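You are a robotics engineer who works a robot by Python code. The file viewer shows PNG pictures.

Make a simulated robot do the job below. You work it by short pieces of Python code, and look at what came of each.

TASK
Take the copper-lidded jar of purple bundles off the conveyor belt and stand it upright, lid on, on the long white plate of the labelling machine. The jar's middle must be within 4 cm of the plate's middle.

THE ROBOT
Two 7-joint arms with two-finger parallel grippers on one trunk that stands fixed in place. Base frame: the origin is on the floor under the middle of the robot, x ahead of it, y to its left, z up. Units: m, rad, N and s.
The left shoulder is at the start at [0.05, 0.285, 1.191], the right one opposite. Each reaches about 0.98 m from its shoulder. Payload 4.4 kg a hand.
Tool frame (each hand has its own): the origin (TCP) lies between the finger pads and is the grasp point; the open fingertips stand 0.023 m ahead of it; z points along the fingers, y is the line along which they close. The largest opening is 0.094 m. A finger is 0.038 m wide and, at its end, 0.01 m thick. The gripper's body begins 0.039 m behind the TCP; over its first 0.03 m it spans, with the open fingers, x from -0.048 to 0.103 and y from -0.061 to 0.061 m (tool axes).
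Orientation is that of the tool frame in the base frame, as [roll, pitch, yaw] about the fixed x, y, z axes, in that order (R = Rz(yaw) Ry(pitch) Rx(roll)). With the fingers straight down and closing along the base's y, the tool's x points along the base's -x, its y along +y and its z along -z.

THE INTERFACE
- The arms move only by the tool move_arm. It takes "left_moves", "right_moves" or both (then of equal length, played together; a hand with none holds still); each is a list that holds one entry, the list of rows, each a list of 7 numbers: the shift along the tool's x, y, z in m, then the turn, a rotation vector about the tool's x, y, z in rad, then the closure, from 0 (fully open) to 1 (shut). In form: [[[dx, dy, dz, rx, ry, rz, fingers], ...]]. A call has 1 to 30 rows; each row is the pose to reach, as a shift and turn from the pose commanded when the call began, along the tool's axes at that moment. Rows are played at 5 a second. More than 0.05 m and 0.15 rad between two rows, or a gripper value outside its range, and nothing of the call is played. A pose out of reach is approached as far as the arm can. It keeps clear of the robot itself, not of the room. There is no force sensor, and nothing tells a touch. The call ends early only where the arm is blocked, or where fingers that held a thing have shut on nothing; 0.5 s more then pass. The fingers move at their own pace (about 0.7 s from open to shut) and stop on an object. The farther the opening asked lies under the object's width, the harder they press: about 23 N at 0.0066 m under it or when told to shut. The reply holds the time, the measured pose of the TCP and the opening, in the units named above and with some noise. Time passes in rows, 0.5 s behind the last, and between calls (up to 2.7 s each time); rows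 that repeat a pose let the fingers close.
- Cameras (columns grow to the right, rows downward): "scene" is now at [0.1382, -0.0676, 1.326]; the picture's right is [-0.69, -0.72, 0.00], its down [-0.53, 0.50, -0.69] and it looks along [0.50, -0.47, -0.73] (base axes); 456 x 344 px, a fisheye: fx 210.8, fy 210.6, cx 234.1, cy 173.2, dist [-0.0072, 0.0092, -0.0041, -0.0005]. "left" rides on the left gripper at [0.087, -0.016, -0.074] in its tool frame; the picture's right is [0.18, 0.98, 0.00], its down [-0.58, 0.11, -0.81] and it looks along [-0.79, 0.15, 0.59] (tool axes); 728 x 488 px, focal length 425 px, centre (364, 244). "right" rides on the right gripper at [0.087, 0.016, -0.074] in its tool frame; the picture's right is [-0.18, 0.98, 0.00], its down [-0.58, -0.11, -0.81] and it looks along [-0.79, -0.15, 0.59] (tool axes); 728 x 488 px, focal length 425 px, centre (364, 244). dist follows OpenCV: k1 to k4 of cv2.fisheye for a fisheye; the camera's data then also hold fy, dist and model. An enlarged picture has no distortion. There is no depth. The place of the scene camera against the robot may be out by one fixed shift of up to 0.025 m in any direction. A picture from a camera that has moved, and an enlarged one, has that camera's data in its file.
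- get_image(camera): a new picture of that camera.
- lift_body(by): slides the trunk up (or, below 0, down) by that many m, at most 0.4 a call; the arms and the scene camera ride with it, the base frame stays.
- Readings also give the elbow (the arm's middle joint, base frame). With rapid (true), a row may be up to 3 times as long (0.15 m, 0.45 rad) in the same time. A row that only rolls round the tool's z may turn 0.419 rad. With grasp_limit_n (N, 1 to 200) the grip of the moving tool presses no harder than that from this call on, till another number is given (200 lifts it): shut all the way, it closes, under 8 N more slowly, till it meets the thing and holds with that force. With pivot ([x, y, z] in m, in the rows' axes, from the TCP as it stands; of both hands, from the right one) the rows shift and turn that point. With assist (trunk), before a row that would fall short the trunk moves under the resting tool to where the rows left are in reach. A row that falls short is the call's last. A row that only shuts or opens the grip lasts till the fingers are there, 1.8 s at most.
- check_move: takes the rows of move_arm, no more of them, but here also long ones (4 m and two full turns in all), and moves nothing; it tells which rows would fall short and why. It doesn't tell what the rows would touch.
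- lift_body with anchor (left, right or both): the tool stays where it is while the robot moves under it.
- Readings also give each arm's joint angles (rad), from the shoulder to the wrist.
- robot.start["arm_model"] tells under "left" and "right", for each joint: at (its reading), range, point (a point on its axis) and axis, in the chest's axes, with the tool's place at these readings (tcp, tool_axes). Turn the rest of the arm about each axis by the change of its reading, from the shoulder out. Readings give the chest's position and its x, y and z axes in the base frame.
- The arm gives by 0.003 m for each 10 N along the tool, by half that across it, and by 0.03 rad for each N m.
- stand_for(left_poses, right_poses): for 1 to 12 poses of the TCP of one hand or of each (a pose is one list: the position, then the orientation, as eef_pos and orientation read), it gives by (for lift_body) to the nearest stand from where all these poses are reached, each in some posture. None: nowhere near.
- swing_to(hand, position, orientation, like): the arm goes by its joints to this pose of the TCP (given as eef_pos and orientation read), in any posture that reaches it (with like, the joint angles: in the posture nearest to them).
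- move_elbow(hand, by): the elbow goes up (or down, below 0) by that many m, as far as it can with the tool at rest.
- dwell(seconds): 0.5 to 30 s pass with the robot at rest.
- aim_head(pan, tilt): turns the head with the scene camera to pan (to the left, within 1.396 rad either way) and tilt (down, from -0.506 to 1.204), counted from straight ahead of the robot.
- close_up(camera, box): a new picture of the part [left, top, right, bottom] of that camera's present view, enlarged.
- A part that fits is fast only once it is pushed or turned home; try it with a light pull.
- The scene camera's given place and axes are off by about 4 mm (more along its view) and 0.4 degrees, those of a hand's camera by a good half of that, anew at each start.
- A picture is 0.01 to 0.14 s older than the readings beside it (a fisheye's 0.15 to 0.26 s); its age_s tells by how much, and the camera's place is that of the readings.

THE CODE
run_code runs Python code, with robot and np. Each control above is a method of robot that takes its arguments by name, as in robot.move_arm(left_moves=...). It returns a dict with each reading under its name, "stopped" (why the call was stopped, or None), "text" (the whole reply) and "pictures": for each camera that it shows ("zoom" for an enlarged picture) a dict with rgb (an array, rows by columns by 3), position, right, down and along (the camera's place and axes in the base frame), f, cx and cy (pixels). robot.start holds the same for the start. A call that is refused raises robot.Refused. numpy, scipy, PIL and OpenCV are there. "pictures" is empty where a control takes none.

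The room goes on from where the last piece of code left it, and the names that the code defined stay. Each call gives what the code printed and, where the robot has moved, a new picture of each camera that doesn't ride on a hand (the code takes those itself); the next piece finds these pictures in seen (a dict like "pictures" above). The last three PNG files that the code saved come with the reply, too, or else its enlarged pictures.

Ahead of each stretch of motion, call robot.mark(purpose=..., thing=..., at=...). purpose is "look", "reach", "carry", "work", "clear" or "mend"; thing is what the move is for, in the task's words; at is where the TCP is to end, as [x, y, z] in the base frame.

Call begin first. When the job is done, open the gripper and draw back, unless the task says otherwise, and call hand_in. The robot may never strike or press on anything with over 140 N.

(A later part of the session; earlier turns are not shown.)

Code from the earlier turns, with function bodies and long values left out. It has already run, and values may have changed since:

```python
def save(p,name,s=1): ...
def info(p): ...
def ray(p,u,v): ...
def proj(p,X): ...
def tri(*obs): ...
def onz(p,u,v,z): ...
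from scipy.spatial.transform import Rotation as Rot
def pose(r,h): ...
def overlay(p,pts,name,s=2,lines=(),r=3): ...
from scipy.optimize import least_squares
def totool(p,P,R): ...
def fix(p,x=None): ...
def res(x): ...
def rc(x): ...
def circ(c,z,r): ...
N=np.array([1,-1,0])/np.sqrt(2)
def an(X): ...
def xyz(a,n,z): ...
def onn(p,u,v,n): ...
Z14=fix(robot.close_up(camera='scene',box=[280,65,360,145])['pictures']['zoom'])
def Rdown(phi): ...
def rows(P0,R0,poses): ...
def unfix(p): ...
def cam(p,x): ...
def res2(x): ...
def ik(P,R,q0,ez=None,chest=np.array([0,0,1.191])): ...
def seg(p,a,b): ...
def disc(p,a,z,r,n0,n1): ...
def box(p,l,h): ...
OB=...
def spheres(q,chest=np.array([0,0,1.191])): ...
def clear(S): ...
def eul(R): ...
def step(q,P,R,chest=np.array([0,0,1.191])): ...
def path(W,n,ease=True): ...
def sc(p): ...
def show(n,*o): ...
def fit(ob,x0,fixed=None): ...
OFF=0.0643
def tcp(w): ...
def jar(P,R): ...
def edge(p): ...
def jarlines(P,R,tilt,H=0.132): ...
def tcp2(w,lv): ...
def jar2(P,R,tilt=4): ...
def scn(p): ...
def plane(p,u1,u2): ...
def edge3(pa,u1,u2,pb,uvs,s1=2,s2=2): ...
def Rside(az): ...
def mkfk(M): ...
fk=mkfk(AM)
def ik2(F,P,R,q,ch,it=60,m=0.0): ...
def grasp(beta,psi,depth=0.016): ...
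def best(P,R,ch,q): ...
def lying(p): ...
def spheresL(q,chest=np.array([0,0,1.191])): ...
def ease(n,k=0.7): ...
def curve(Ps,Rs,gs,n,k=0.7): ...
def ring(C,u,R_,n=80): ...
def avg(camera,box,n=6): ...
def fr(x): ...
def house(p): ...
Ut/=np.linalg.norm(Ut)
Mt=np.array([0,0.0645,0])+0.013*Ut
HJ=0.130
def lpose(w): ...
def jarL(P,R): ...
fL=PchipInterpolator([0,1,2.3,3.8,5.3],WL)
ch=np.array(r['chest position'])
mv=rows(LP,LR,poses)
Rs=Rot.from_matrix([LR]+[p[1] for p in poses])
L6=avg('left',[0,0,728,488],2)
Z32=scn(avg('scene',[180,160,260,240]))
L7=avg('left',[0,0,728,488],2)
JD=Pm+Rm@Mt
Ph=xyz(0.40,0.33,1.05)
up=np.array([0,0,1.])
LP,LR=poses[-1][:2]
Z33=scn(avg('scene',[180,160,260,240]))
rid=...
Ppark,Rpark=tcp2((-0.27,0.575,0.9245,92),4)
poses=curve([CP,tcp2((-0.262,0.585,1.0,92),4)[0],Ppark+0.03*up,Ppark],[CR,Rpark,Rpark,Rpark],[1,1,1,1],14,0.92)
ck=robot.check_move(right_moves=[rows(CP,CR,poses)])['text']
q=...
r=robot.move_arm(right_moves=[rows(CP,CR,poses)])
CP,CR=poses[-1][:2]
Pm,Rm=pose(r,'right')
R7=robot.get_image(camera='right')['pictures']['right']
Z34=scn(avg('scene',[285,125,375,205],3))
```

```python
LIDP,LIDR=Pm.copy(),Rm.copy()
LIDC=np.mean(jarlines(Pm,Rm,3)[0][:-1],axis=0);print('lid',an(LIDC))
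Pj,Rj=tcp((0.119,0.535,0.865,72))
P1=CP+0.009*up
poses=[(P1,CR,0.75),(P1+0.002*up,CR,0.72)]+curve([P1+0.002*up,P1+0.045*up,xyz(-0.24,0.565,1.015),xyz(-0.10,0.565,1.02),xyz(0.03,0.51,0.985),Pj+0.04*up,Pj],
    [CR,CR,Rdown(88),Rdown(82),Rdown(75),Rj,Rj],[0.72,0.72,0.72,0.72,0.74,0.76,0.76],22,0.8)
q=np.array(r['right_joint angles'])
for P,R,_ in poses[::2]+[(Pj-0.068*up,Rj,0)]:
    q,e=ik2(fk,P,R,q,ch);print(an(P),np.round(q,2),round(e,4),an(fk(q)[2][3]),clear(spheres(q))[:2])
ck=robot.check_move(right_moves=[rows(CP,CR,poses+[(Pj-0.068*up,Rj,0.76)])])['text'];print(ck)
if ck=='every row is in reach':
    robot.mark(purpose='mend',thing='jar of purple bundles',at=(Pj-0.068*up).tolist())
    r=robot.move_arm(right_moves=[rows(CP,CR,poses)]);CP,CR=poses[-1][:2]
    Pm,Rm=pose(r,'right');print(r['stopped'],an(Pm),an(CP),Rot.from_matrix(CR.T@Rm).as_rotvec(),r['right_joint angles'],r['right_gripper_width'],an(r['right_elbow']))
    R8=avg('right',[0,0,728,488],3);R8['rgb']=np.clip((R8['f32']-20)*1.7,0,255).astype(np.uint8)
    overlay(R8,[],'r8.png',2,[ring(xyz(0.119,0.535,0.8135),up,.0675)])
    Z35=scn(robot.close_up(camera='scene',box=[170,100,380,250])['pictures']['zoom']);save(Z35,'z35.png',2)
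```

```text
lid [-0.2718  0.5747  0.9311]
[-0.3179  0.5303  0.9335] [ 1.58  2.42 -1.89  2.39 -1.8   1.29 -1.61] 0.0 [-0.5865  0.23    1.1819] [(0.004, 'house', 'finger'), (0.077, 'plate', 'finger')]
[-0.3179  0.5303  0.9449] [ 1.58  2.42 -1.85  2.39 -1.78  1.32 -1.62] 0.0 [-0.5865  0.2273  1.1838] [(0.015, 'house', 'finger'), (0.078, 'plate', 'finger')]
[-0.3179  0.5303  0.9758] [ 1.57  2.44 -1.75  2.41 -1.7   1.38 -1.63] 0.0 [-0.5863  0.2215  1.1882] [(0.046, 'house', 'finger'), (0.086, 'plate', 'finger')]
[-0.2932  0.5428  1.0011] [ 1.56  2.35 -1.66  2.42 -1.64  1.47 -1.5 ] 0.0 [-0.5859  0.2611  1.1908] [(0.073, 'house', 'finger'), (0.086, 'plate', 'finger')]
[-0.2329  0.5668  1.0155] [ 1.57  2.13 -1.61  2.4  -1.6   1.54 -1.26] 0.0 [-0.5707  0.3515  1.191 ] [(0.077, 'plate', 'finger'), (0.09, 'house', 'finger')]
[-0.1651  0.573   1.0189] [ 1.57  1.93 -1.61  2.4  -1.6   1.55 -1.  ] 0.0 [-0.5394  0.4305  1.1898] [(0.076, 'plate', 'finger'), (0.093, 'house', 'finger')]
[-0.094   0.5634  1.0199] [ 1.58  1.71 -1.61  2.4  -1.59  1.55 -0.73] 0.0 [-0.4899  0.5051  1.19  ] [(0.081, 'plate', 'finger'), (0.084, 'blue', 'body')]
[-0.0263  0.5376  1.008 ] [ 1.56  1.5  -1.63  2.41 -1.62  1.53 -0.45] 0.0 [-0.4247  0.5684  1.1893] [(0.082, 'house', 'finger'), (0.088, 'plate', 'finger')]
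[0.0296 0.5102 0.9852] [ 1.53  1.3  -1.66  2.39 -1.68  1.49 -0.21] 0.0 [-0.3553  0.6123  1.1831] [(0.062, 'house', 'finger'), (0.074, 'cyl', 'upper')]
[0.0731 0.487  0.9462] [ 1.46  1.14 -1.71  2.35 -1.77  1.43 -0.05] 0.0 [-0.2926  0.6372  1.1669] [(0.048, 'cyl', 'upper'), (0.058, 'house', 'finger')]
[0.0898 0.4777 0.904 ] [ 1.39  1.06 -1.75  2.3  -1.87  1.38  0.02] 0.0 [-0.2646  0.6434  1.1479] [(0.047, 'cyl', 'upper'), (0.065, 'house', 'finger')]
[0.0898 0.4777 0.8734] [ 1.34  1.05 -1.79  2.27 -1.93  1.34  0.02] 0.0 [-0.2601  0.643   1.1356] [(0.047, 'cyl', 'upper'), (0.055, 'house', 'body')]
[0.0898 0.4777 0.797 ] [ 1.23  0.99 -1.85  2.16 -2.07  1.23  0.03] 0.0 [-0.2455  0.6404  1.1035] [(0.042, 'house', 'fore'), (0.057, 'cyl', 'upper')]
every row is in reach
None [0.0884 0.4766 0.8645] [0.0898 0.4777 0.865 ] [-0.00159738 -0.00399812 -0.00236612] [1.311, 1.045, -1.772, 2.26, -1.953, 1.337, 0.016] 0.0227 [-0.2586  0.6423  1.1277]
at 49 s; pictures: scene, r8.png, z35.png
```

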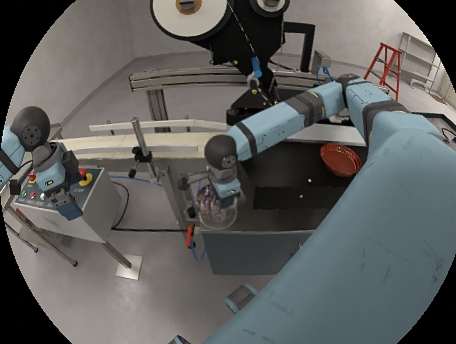

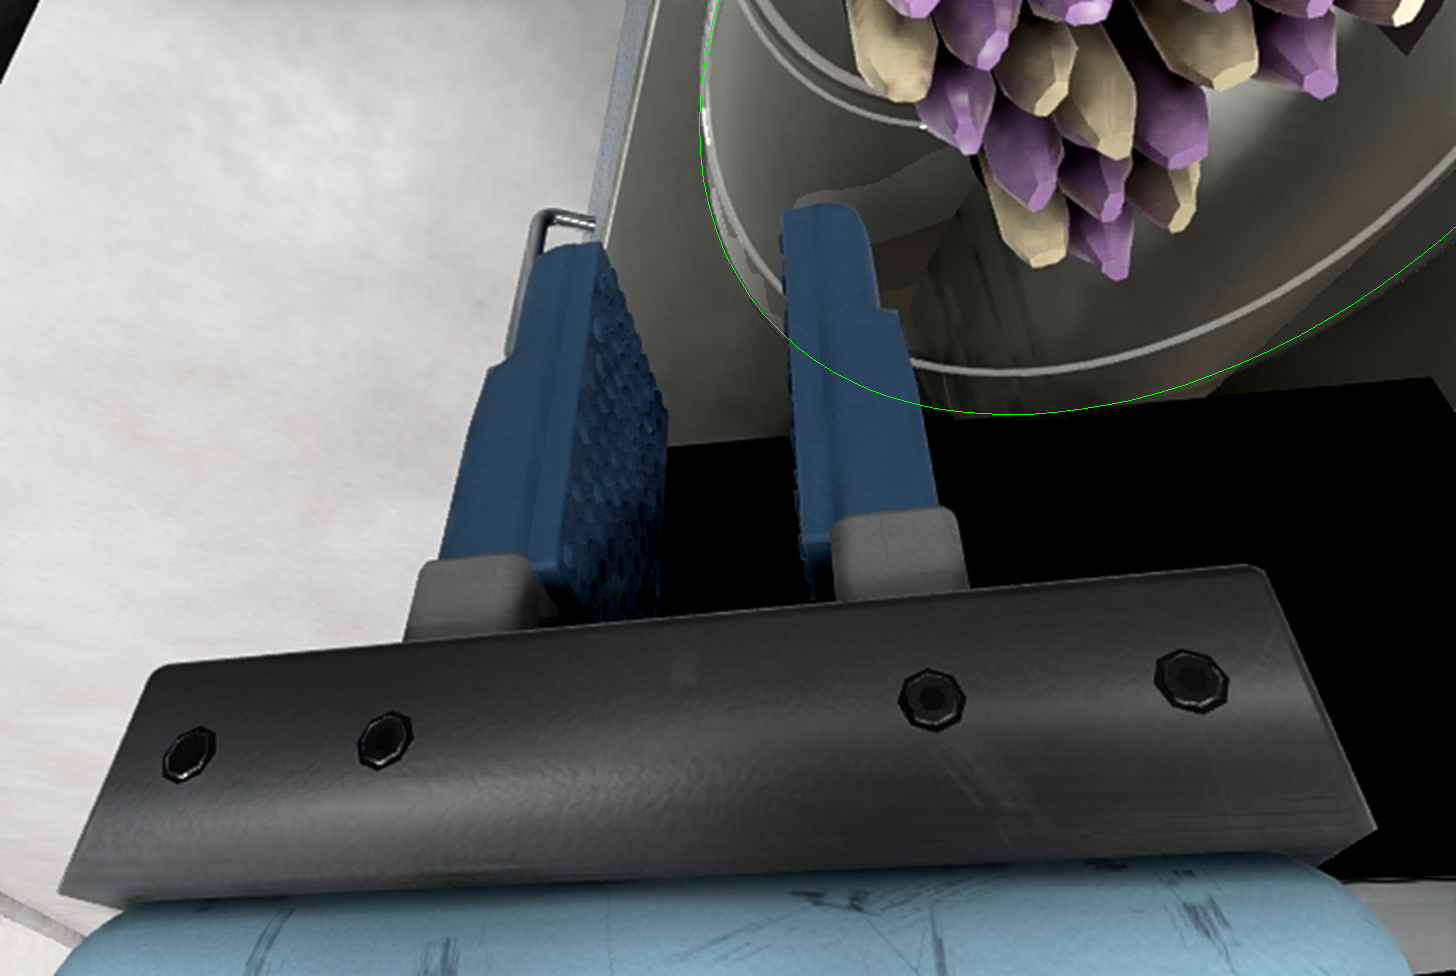

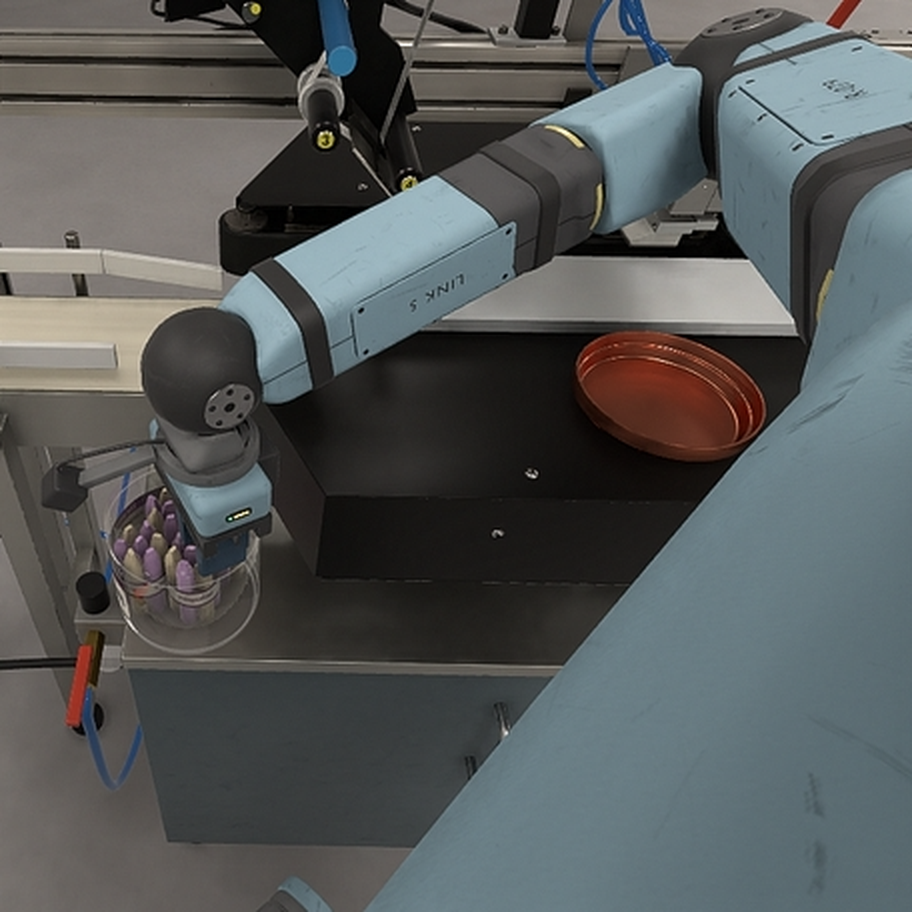

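```python
CP,CR=Pm,Rm
Pj2=tcp((0.119,0.535,0.7985,72))[0]
poses=curve([CP,Pj2+0.04*up,Pj2],[CR,Rj,Rj],[0.76]*3,7,0.85)+[(Pj2,Rj,1.0)]
r=robot.move_arm(right_moves=[rows(CP,CR,poses)]);CP,CR=poses[-1][:2]
Pm,Rm=pose(r,'right');print(r['stopped'],an(Pm),an(CP),Rot.from_matrix(CR.T@Rm).as_rotvec(),r['right_joint angles'],r['right_gripper_width'],an(r['right_elbow']))
R9=avg('right',[0,0,728,488],3);R9['rgb']=np.clip((R9['f32']-20)*1.7,0,255).astype(np.uint8)
overlay(R9,[],'r9.png',2,[ring(xyz(0.119,0.535,0.8135),up,.0675)])
Z36=scn(robot.close_up(camera='scene',box=[175,145,275,245])['pictures']['zoom']);save(Z36,'z36.png',2)
L8=robot.get_image(camera='left')['pictures']['left'];save(L8,'l8.png')
```

```text
None [0.0889 0.4781 0.7982] [0.0898 0.4777 0.7985] [ 0.00159445  0.00999971 -0.0003709 ] [1.211, 1.004, -1.826, 2.166, -2.065, 1.229, 0.016] 0.0058 [-0.2529  0.6411  1.0993]
at 52 s; pictures: scene, r9.png, z36.png, l8.png
```

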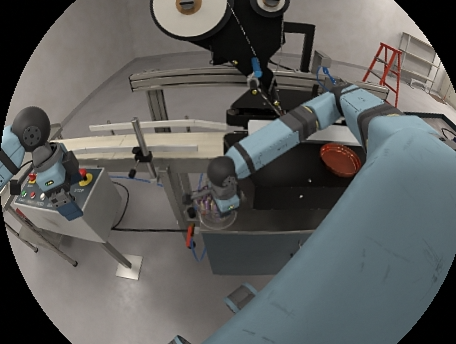

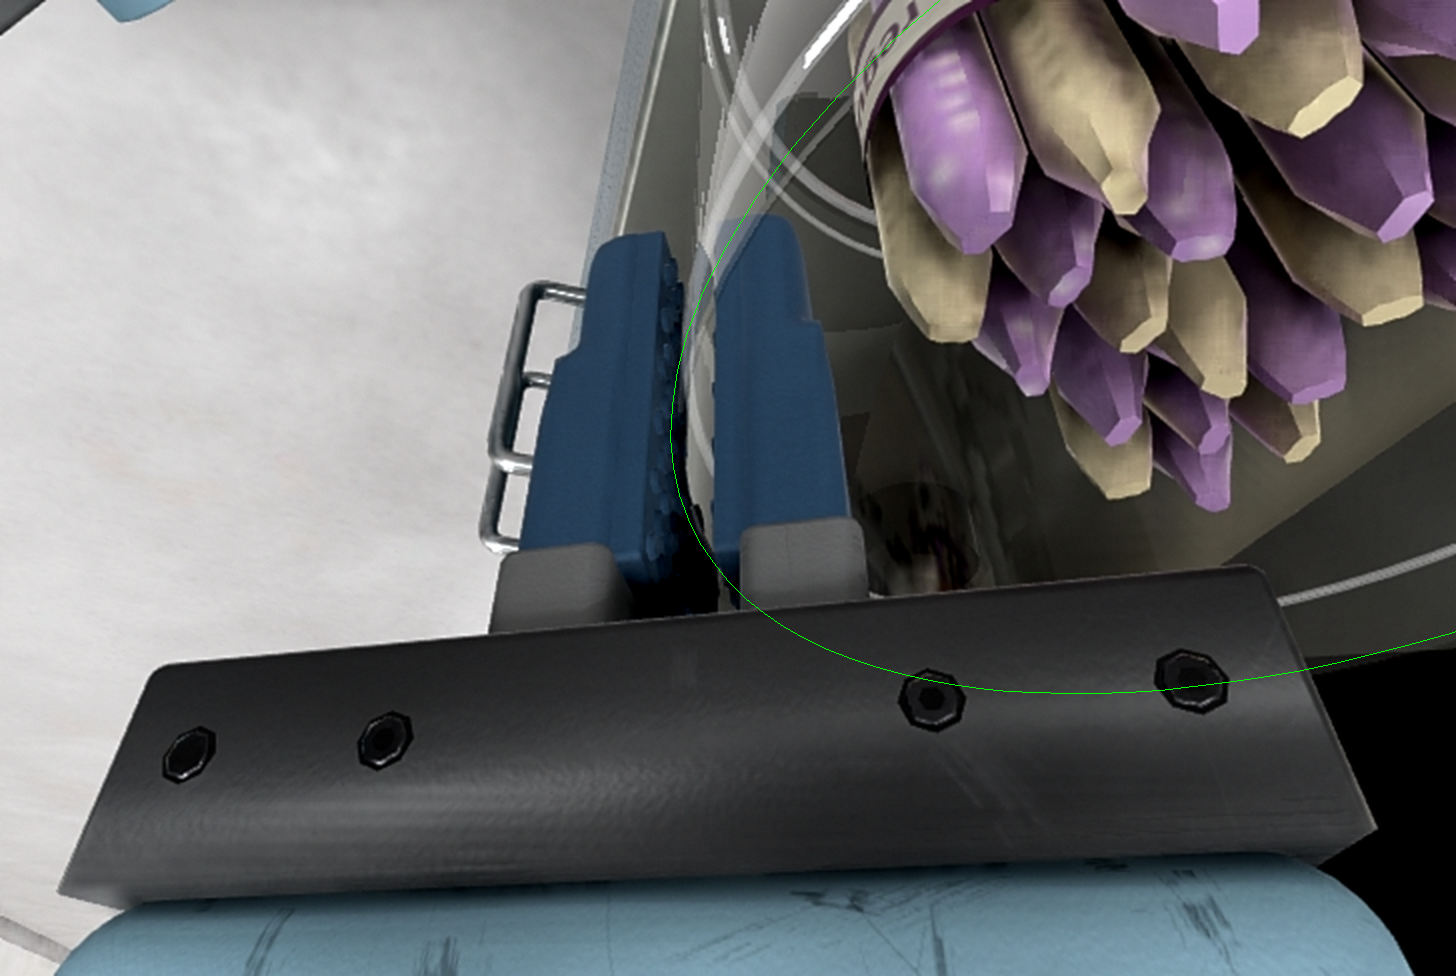

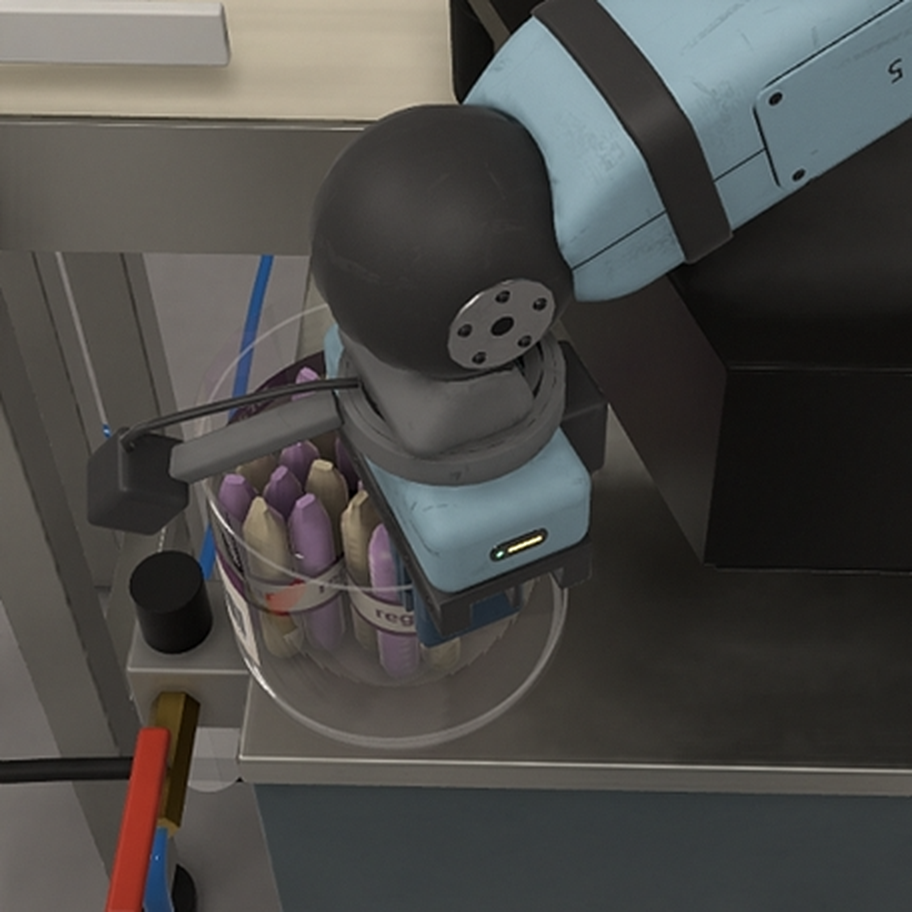

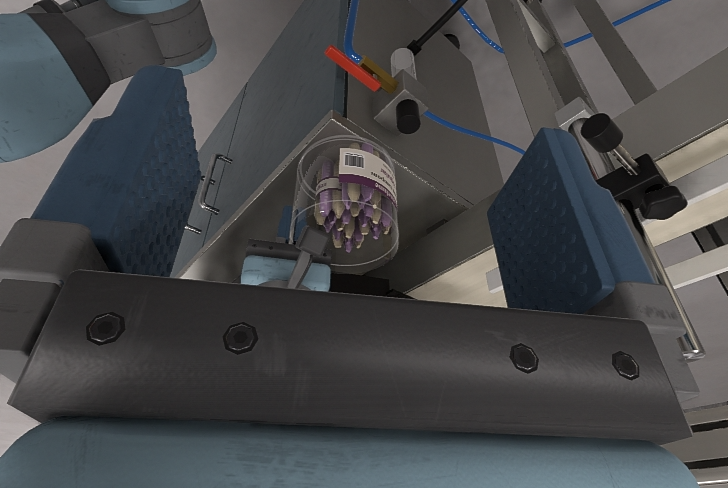

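```python
OB['lid']=lambda p:np.hypot(np.maximum(np.hypot(p[:,0]+.272,p[:,1]-.575)-.07,0),np.maximum(p[:,2]-.932,0))
def jar3(P,R):
    c=P+OFF*R[:,1]
    return [(c+np.array([.068*np.cos(t),.068*np.sin(t),z]),0.0,'jar') for t in np.linspace(0,2*np.pi,24,endpoint=False) for z in np.linspace(-0.116,0.015,8)]
CP=Pm
lift=[(*tcp((0.119+0.006*t,0.535-0.002*t,0.7982+0.04*t,72)),1) for t in ease(5,0.9)]
Wc=[(0.125,0.533,0.8382,72),(0.129,0.532,0.92,72),(0.127,0.535,1.02,72),(0.085,0.555,1.075,74),(-0.03,0.595,1.095,78),(-0.14,0.62,1.095,80),(-0.21,0.67,1.088,80),(-0.235,0.706,1.068,80)]
carry=[(*tcp(w),1) for w in path(Wc,28)]
q=np.array(r['right_joint angles']);c1=[];c2=[]
for P,R,_ in lift+carry:
    q,e=ik2(fk,P,R,q,ch);c1.append(clear(spheres(q))[0]);c2.append(clear(jar3(P,R))[0][:2])
print(min(c1),c2)
ck=robot.check_move(right_moves=[rows(CP,CR,lift[-1:]+carry)])['text'];print(ck);assert ck=='every row is in reach'
robot.mark(purpose='carry',thing='jar of purple bundles',at=tcp((-0.235,0.706,1.047,80))[0].tolist())
r=robot.move_arm(right_moves=[rows(CP,CR,lift)]);CP,CR=lift[-1][:2]
Pm,Rm=pose(r,'right');print(r['stopped'],an(Pm),an(CP),Rot.from_matrix(CR.T@Rm).as_rotvec(),r['right_gripper_width'])
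R10=avg('right',[0,0,728,488],3);R10['rgb']=np.clip((R10['f32']-20)*1.7,0,255).astype(np.uint8);save(R10,'r10.png',2)
L9=robot.close_up(camera='left',box=[230,100,470,300])['pictures']['zoom']
def jr(P,R): return [ring(P+R@np.array([0,OFF,z]),R[:,2],.0675) for z in (-0.015,0.115)]
overlay(L9,[],'l9.png',2,jr(Pm,Rm))
```

```text
(0.045, 'house', 'body') [(0.006, 'deck'), (0.015, 'deck'), (0.021, 'house'), (0.023, 'house'), (0.024, 'house'), (0.024, 'house'), (0.025, 'house'), (0.026, 'house'), (0.027, 'house'), (0.028, 'house'), (0.028, 'house'), (0.027, 'house'), (0.027, 'house'), (0.025, 'house'), (0.027, 'house'), (0.041, 'house'), (0.059, 'house'), (0.055, 'plate'), (0.047, 'plate'), (0.046, 'plate'), (0.04, 'blue'), (0.043, 'blue'), (0.046, 'r4'), (0.046, 'r4'), (0.047, 'lid'), (0.047, 'lid'), (0.045, 'lid'), (0.043, 'lid'), (0.04, 'lid'), (0.036, 'lid'), (0.03, 'lid'), (0.024, 'lid'), (0.02, 'cyl')]
every row is in reach
None [0.0962 0.4765 0.8399] [0.0958 0.4757 0.8382] [ 0.00659319  0.00299879 -0.00037283] 0.0054
at 53 s; pictures: scene, r10.png, l9.png
```

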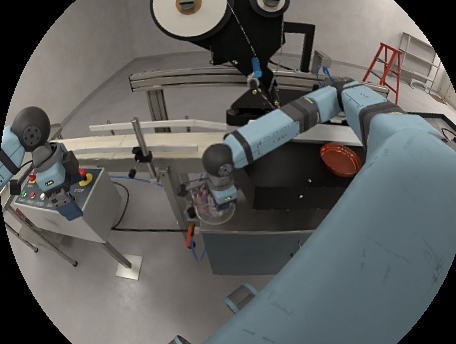

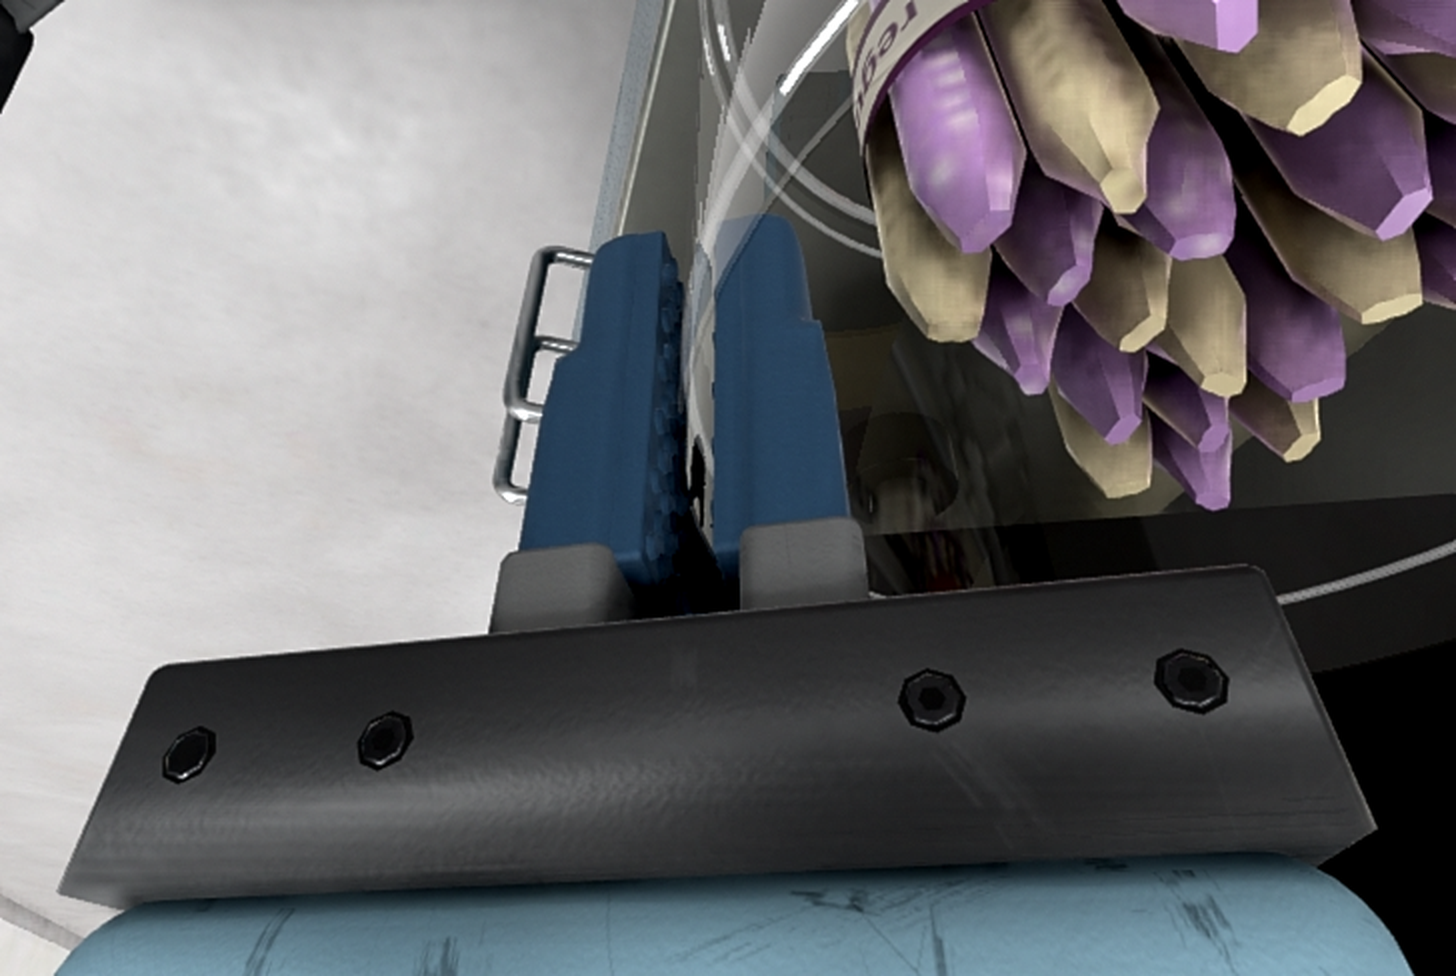

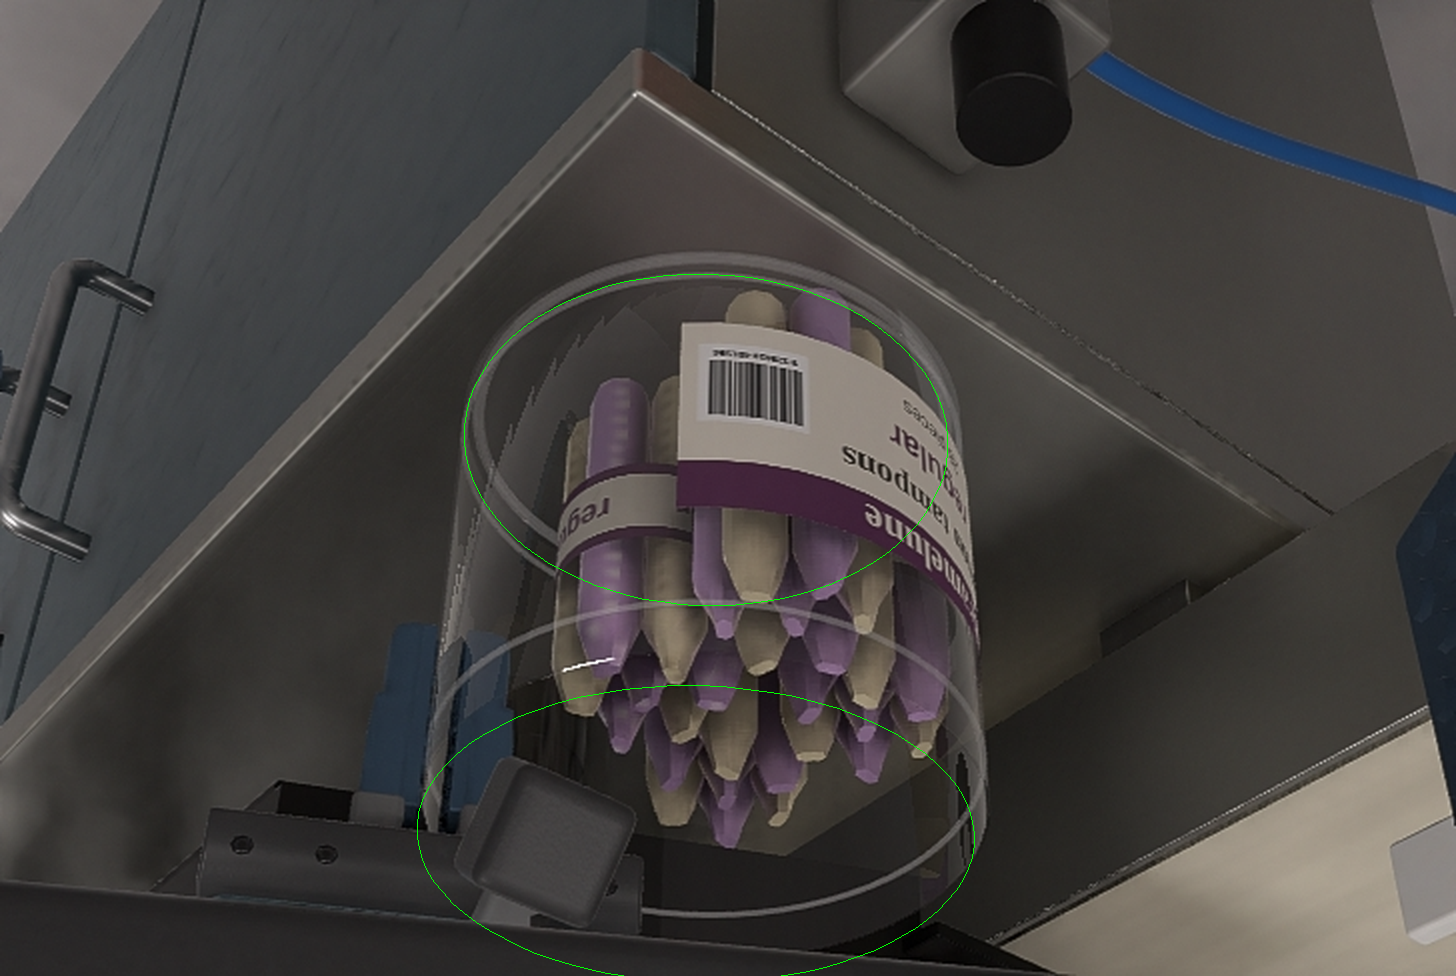

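```python
CRa=CR@Rot.from_rotvec([0.003,0.003,0]).as_matrix()
r=robot.move_arm(right_moves=[rows(Pm,CRa,carry)]);CP,CR=carry[-1][:2]
Pm,Rm=pose(r,'right');print(r['stopped'],an(Pm),an(CP),Rot.from_matrix(CR.T@Rm).as_rotvec(),r['right_gripper_width'],r['right_joint angles'])
R11=avg('right',[0,0,728,488],3);save(R11,'r11.png',2)
Z37=scn(avg('scene',[240,60,390,170],3))
overlay(Z37,[xyz(-0.236,0.714,0.932)],'z37.png',2,jr(Pm,Rm))
```

```text
None [-0.272   0.6522  1.0656] [-0.2719  0.6533  1.068 ] [0.00158851 0.00100657 0.0082626 ] 0.0054 [1.609, 2.061, -1.489, 2.136, -1.522, 1.679, -1.312]
at 59 s; pictures: scene, r11.png, z37.png
```

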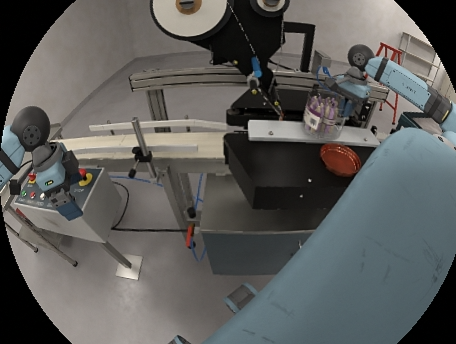

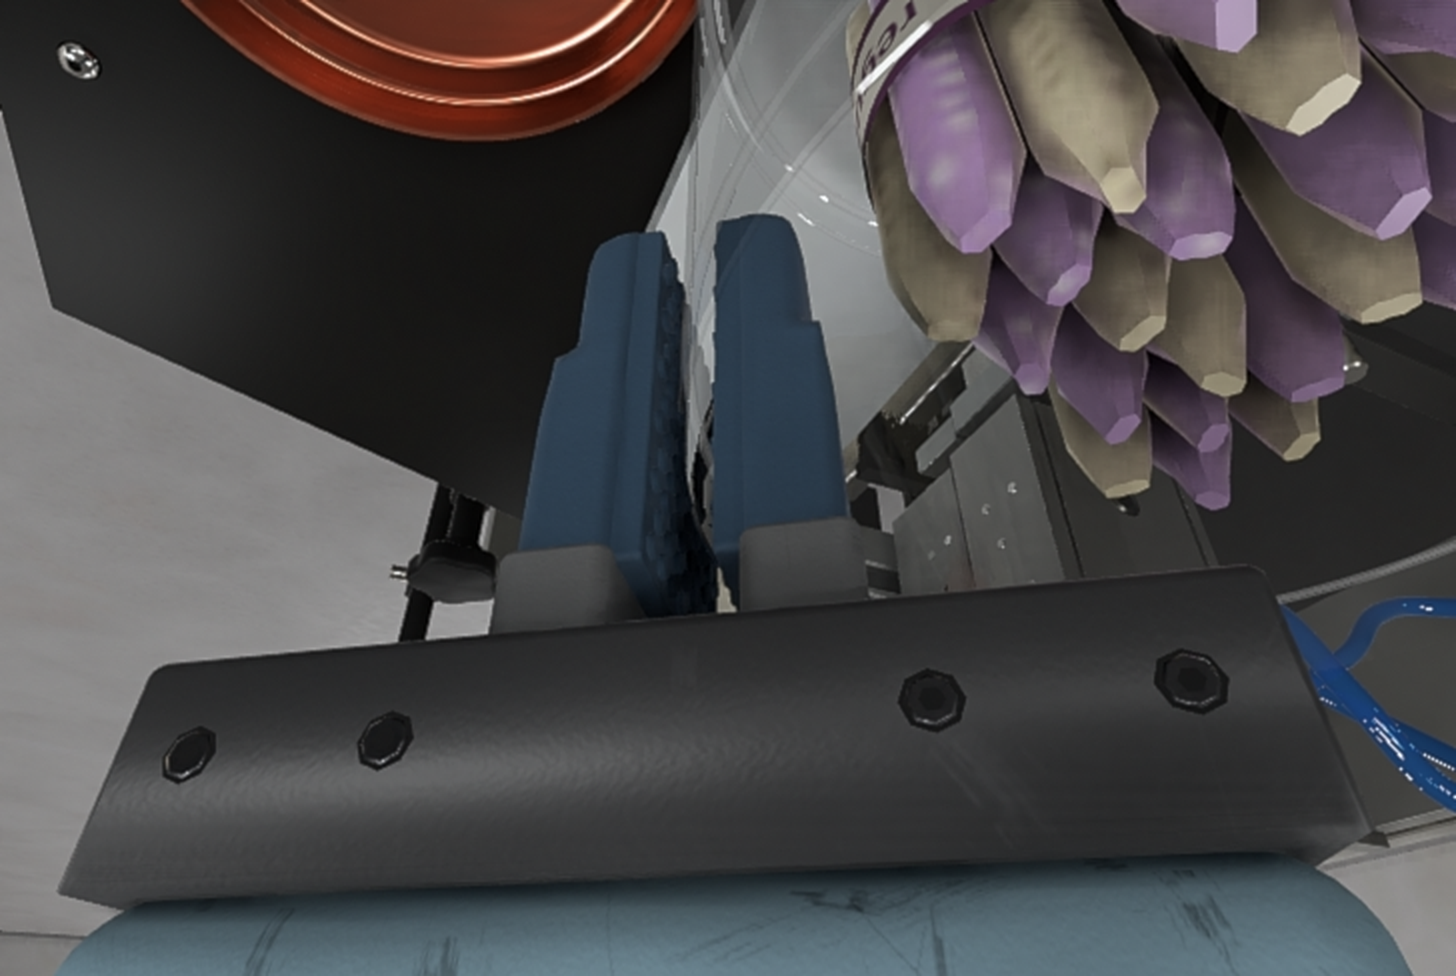

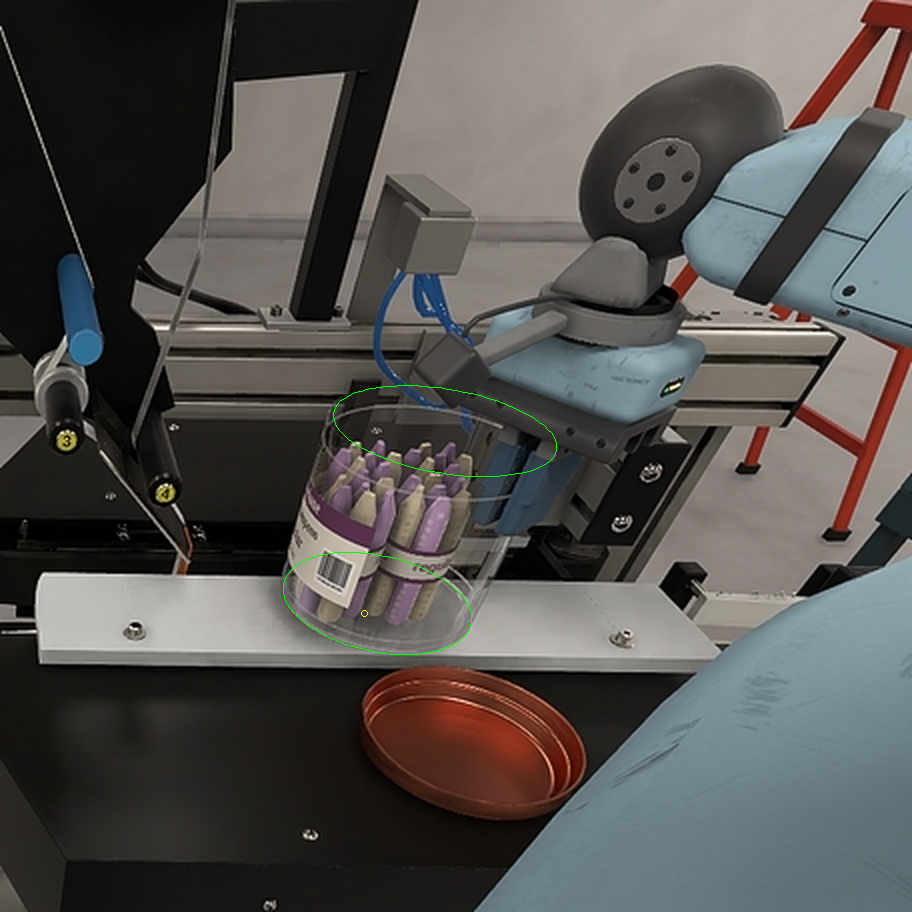

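```python
for a_,b_ in [((1012,488),(618,544)),((986,510),(645,547)),((947,540),(712,548))]: show('cyl',(R11,a_[0]/2,a_[1]/2),(sc(Z14),b_[0]/2,b_[1]/2))
show('housing screw',(R11,78/2,60/2),(R7,202,224))
CP,CR=Pm,Rm
Pd=Pm+np.array([0,0,-0.0195])+0.003*N
poses=[(CP+t*(Pd-CP),CR,1) for t in (0.2,0.5,0.75,0.9,1.0)]
r=robot.move_arm(right_moves=[rows(CP,CR,poses)]);CP=Pd
Pm,Rm=pose(r,'right');print(r['stopped'],an(Pm),an(CP),Rot.from_matrix(CR.T@Rm).as_rotvec(),r['right_gripper_width'])
Z38=scn(avg('scene',[285,75,375,155],3))
overlay(Z38,[xyz(-0.236,0.714,0.932)],'z38.png',2,[ring(np.r_[(Pm+OFF*Rm[:,1])[:2],0.932],up,.0675)])
```

```text
cyl [-0.3219  0.7534  1.01  ] [0.0005 0.0005]
cyl [-0.3341  0.7551  1.0083] [0.0008 0.0008]
cyl [-0.3634  0.7634  1.0018] [0.0022 0.0022]
housing screw [-0.369   0.502   0.9106] [0.0005 0.0005]
None [-0.2721  0.6555  1.0496] [-0.272   0.6552  1.0461] [-0.0041783   0.005001   -0.00199749] 0.0054
at 60 s; pictures: scene, z38.png
```

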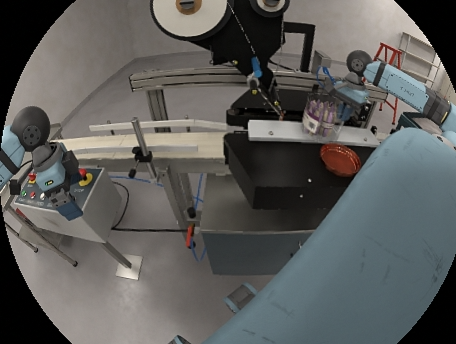

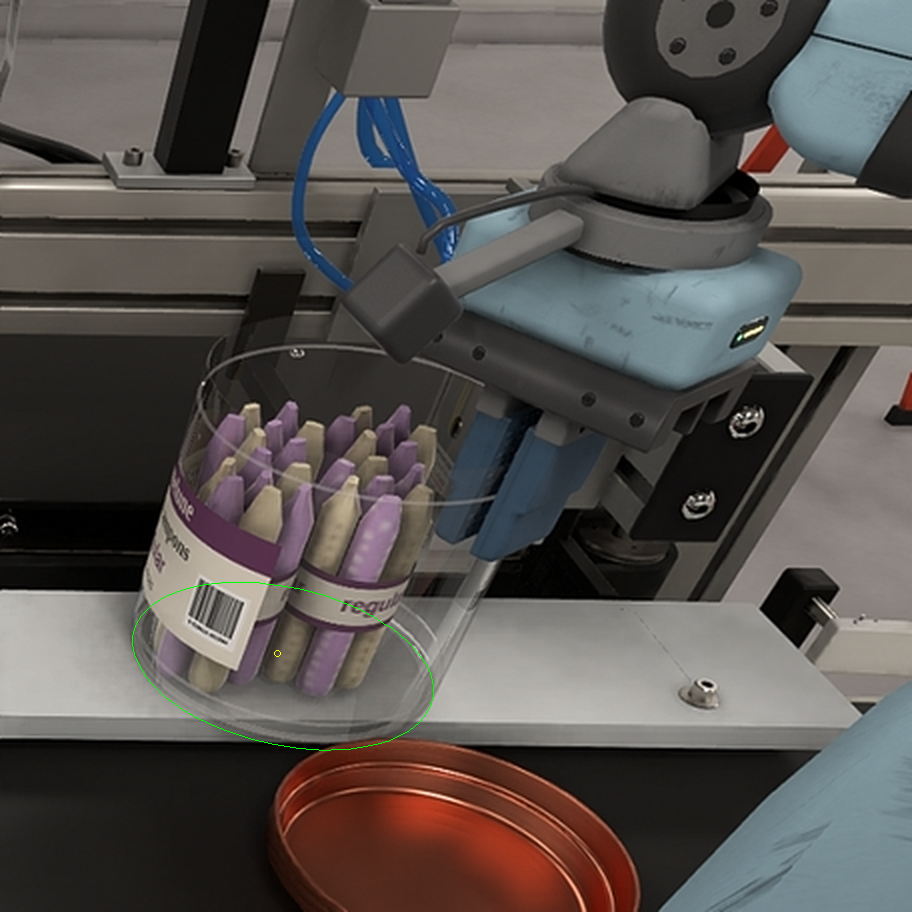

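```python
JG=Pm+OFF*Rm[:,1]
robot.mark(purpose='clear',thing='jar of purple bundles',at=(CP+0.068*up).tolist())
poses=[(CP+0.003*up,CR,0.9),(CP+0.004*up,CR,0.78)]+curve([CP+0.004*up,CP+0.068*up],[CR,CR],[0.78,0.72],7,0.9)
r=robot.move_arm(right_moves=[rows(CP,CR,poses)]);CP=poses[-1][0]
Pm,Rm=pose(r,'right');print(r['stopped'],an(Pm),an(CP),Rot.from_matrix(CR.T@Rm).as_rotvec(),r['right_gripper_width'])
R12=avg('right',[0,0,728,488],4);PR12,RR12=Pm,Rm
R12['rgb']=np.clip((R12['f32']-10)*1.5,0,255).astype(np.uint8)
overlay(R12,[],'r12.png',2,[ring(np.r_[JG[:2],1.0645],up,.0675),ring(LIDC,up,.0693)]);print(an(JG))
Z39=scn(avg('scene',[295,80,365,150],4));save(Z39,'z39.png',2)
Z40=scn(avg('scene',[310,130,370,190],3));overlay(Z40,[],'z40.png',2,[ring(LIDC,up,.0693)])
```

```text
None [-0.2723  0.6546  1.1143] [-0.272   0.6552  1.1141] [-0.00218531 -0.002001   -0.001999  ] 0.0264
[-0.2355  0.7084  1.0498]
at 63 s; pictures: scene, r12.png, z39.png, z40.png
```

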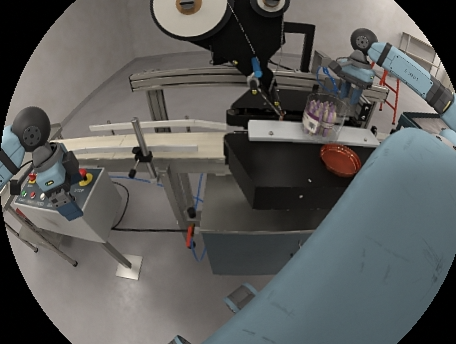

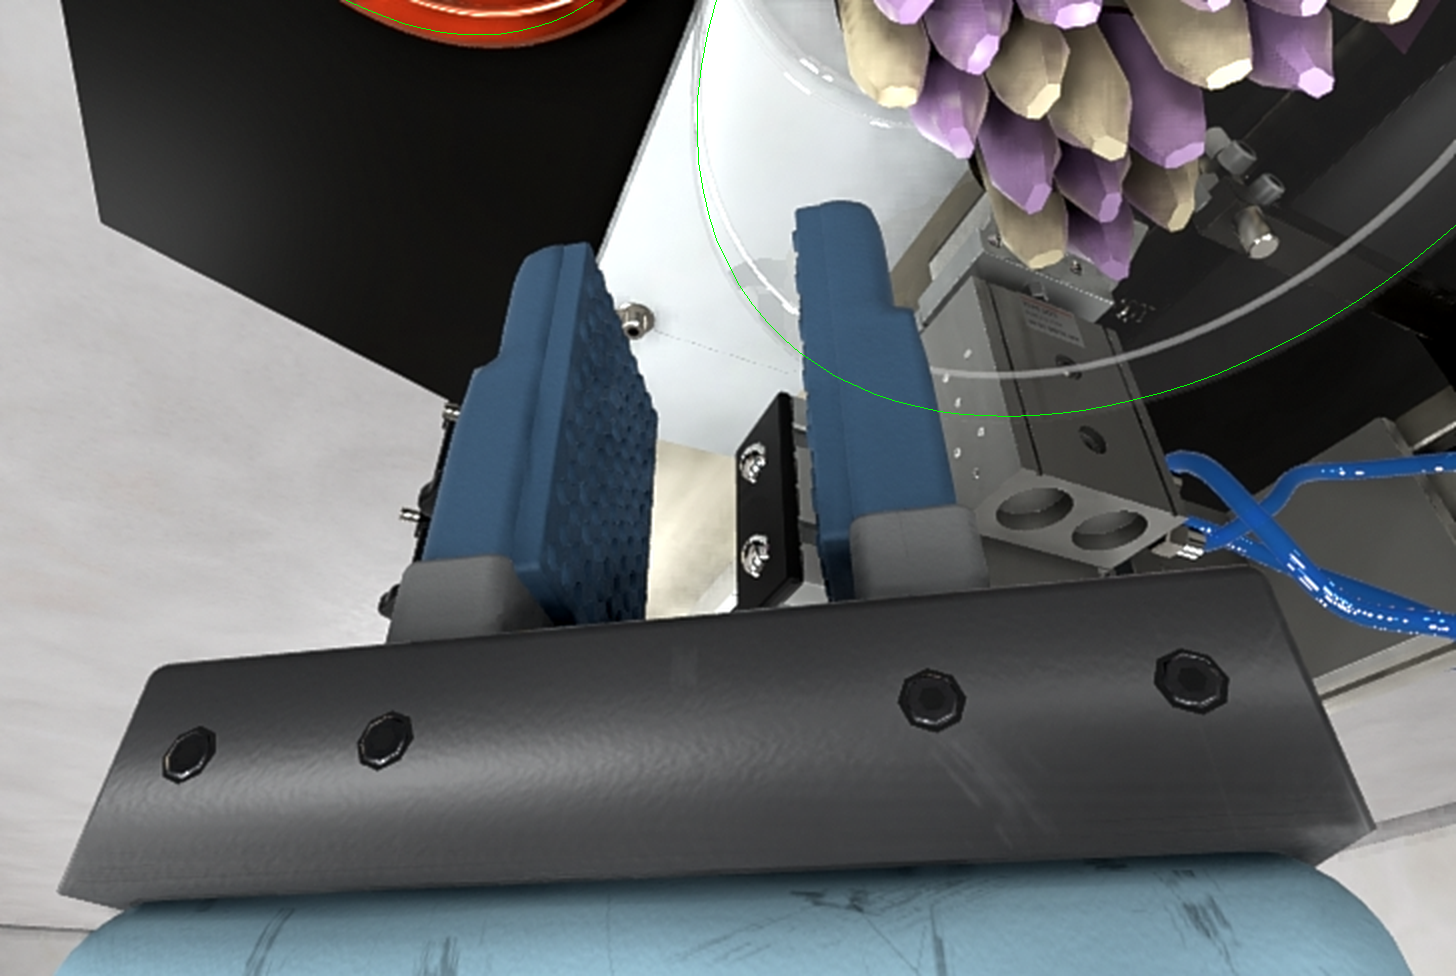

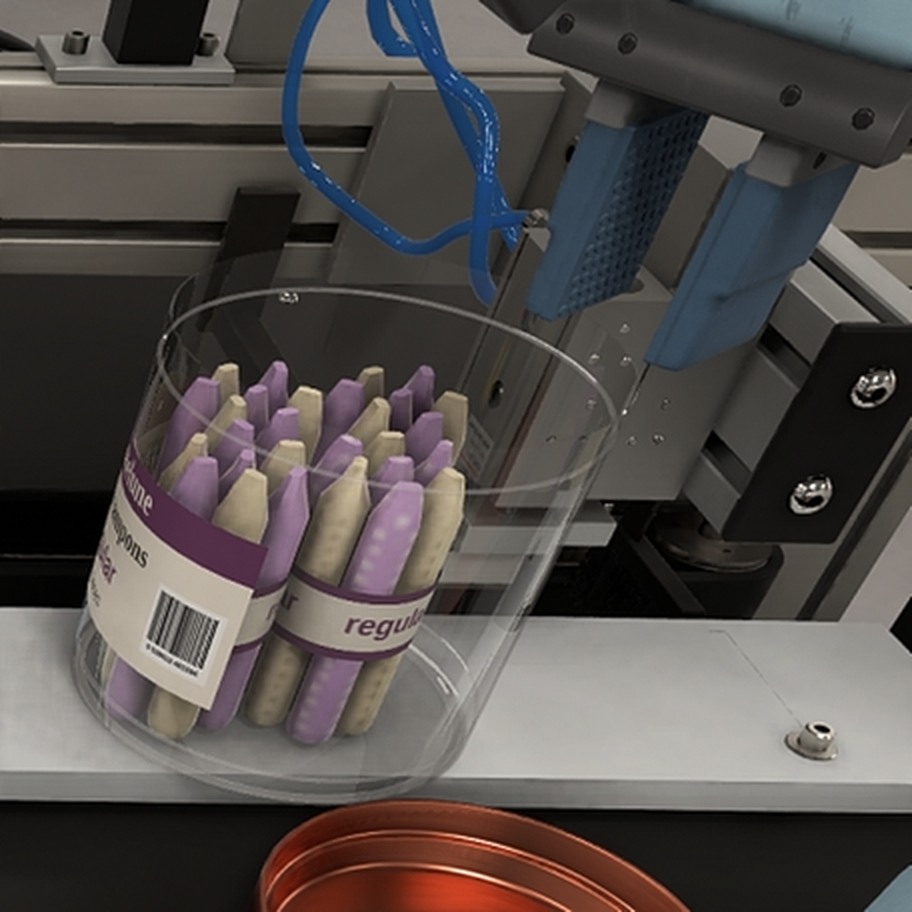

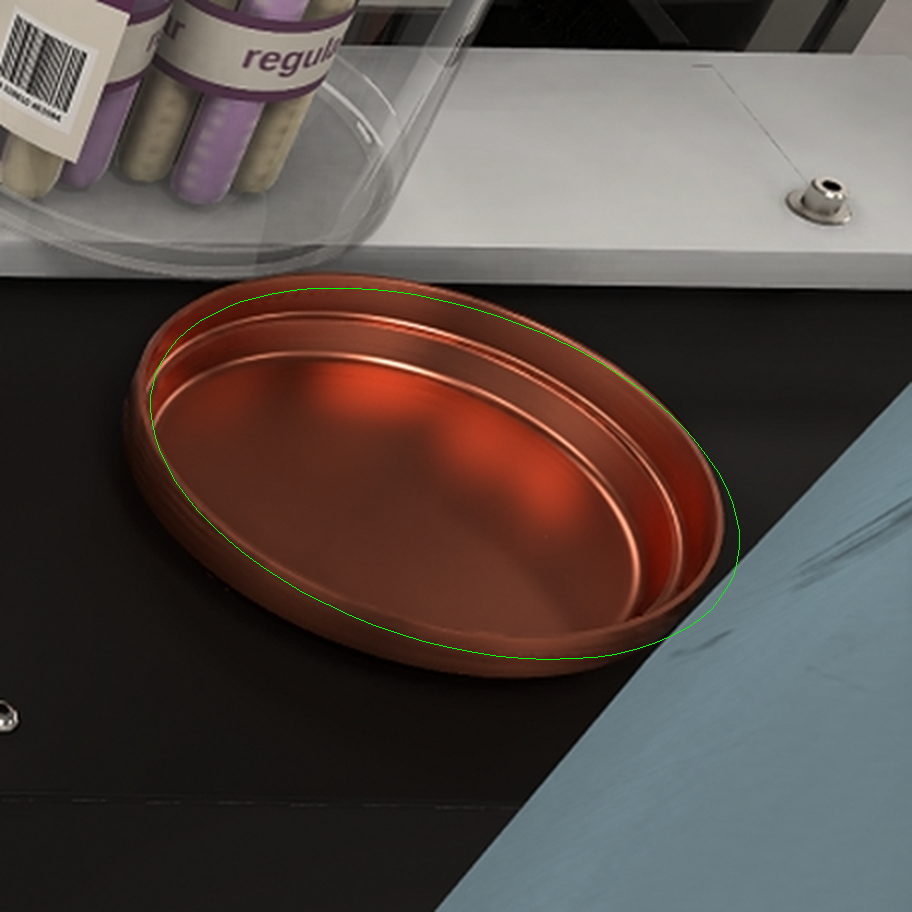

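```python
def fitc(ob,x0,Rfix=None):
    def f(x):
        Rr=x[3] if Rfix is None else Rfix;out=[]
        for p,uv in ob:
            pr=proj(p,np.array(ring(np.array(x[:3]),up,Rr,720)));i=np.linalg.norm(pr[:-1]-uv,axis=1).argmin();t=pr[i+1]-pr[i];t/=np.linalg.norm(t)
            dd=uv-pr[i];out.append((t[0]*dd[1]-t[1]*dd[0])/p['f']*((np.array(x[:3])-p['position'])@np.array(p['along'])))
        return out
    s=least_squares(f,x0,diff_step=1e-4);return s.x,np.round(s.fun*1000,1)
def O(p,l): return [(p,(np.array(u)+0.5)/2-0.5) for u in l]
jS=O(Z39,[(158,350),(195,305),(300,286),(420,301),(540,342),(600,390),(614,425),(580,473),(500,492),(400,487),(300,464),(200,413)])
jH=O(R12,[(935,369),(1020,376),(1100,367),(1200,337),(1300,283),(1380,222),(1450,152),(737,228),(790,308)])
x,e=fitc(jS+jH,[*JG[:2],1.05,.068]);print('ridge',an(x[:3]),x[3],e);JN=x
x,e=fitc(jS,[*JG[:2],1.05],0.068);print('ridge scene',an(x[:3]),e)
x,e=fitc(jH,[*JG[:2],1.05],0.068);print('ridge hand',an(x[:3]),e)
lS=O(Z40,[(140,385),(180,312),(330,272),(450,291),(570,340),(680,422),(724,520),(690,595),(600,634),(500,638),(400,618),(290,570),(190,492)])
lH=O(R11,[(185,3),(280,77),(380,125),(470,141),(560,130),(630,92)])+O(R12,[(345,3),(420,36),(500,47),(570,34),(622,2)])
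x,e=fitc(lS+lH,[*LIDC,.069]);print('lid',an(x[:3]),x[3],e);LC=x
show('plate screw',(R12,634/2,327/2),(Z39,820/2,727/2))
show('sensor',(R12,1263/2,243/2),(sc(Z14),411/2,510/2))
show('cyl top',(R12,1035/2,508/2),(sc(Z14),671/2,405/2))
show('cap screw',(R12,755/2,555/2),(Z39,875/2,386/2))
print('block top',an(onn(sc(Z14),783/2,312/2,0.754)),an(onn(sc(Z14),876/2,318/2,0.754)))
```

```text
ridge [-0.2353  0.7111  1.0493] 0.0686944083654607 [ 0.2  1.1  0.6 -0.6 -0.6 -1.3 -1.2  0.6  0.6 -0.1 -0.4 -1.   0.3  0.5
  0.7  0.8  0.3 -0.4 -1.   0.4  1.5]
ridge scene [-0.2327  0.7069  1.0513] [-0.1  1.   0.6 -0.4 -0.2 -0.7 -0.4  1.1  0.8 -0.  -0.4 -1.2]
ridge hand [-0.2378  0.7117  1.049 ] [-0.7 -0.3  0.1  0.5  0.3 -0.  -0.3 -0.2  0.6]
lid [-0.2709  0.5803  0.9321] 0.06939894334062723 [ 0.5  0.3  0.1 -0.6 -1.1 -0.7 -1.1 -0.7 -0.2  0.1  0.1 -0.3 -0.3  1.
  0.4  0.  -0.5 -0.8 -1.5  1.6  1.5  1.2  1.   0.2]
plate screw [-0.4159  0.681   0.9424] [0.0008 0.0008]
sensor [-0.2709  0.8265  0.9865] [0.0002 0.0002]
cyl top [-0.3327  0.7775  1.0542] [0.0009 0.0009]
cap screw [-0.3997  0.7233  1.045 ] [0.0011 0.0011]
block top [-0.3422  0.754   1.0969] [-0.3756  0.754   1.0953]
at 63 s; pictures: none, as the robot has not moved
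```

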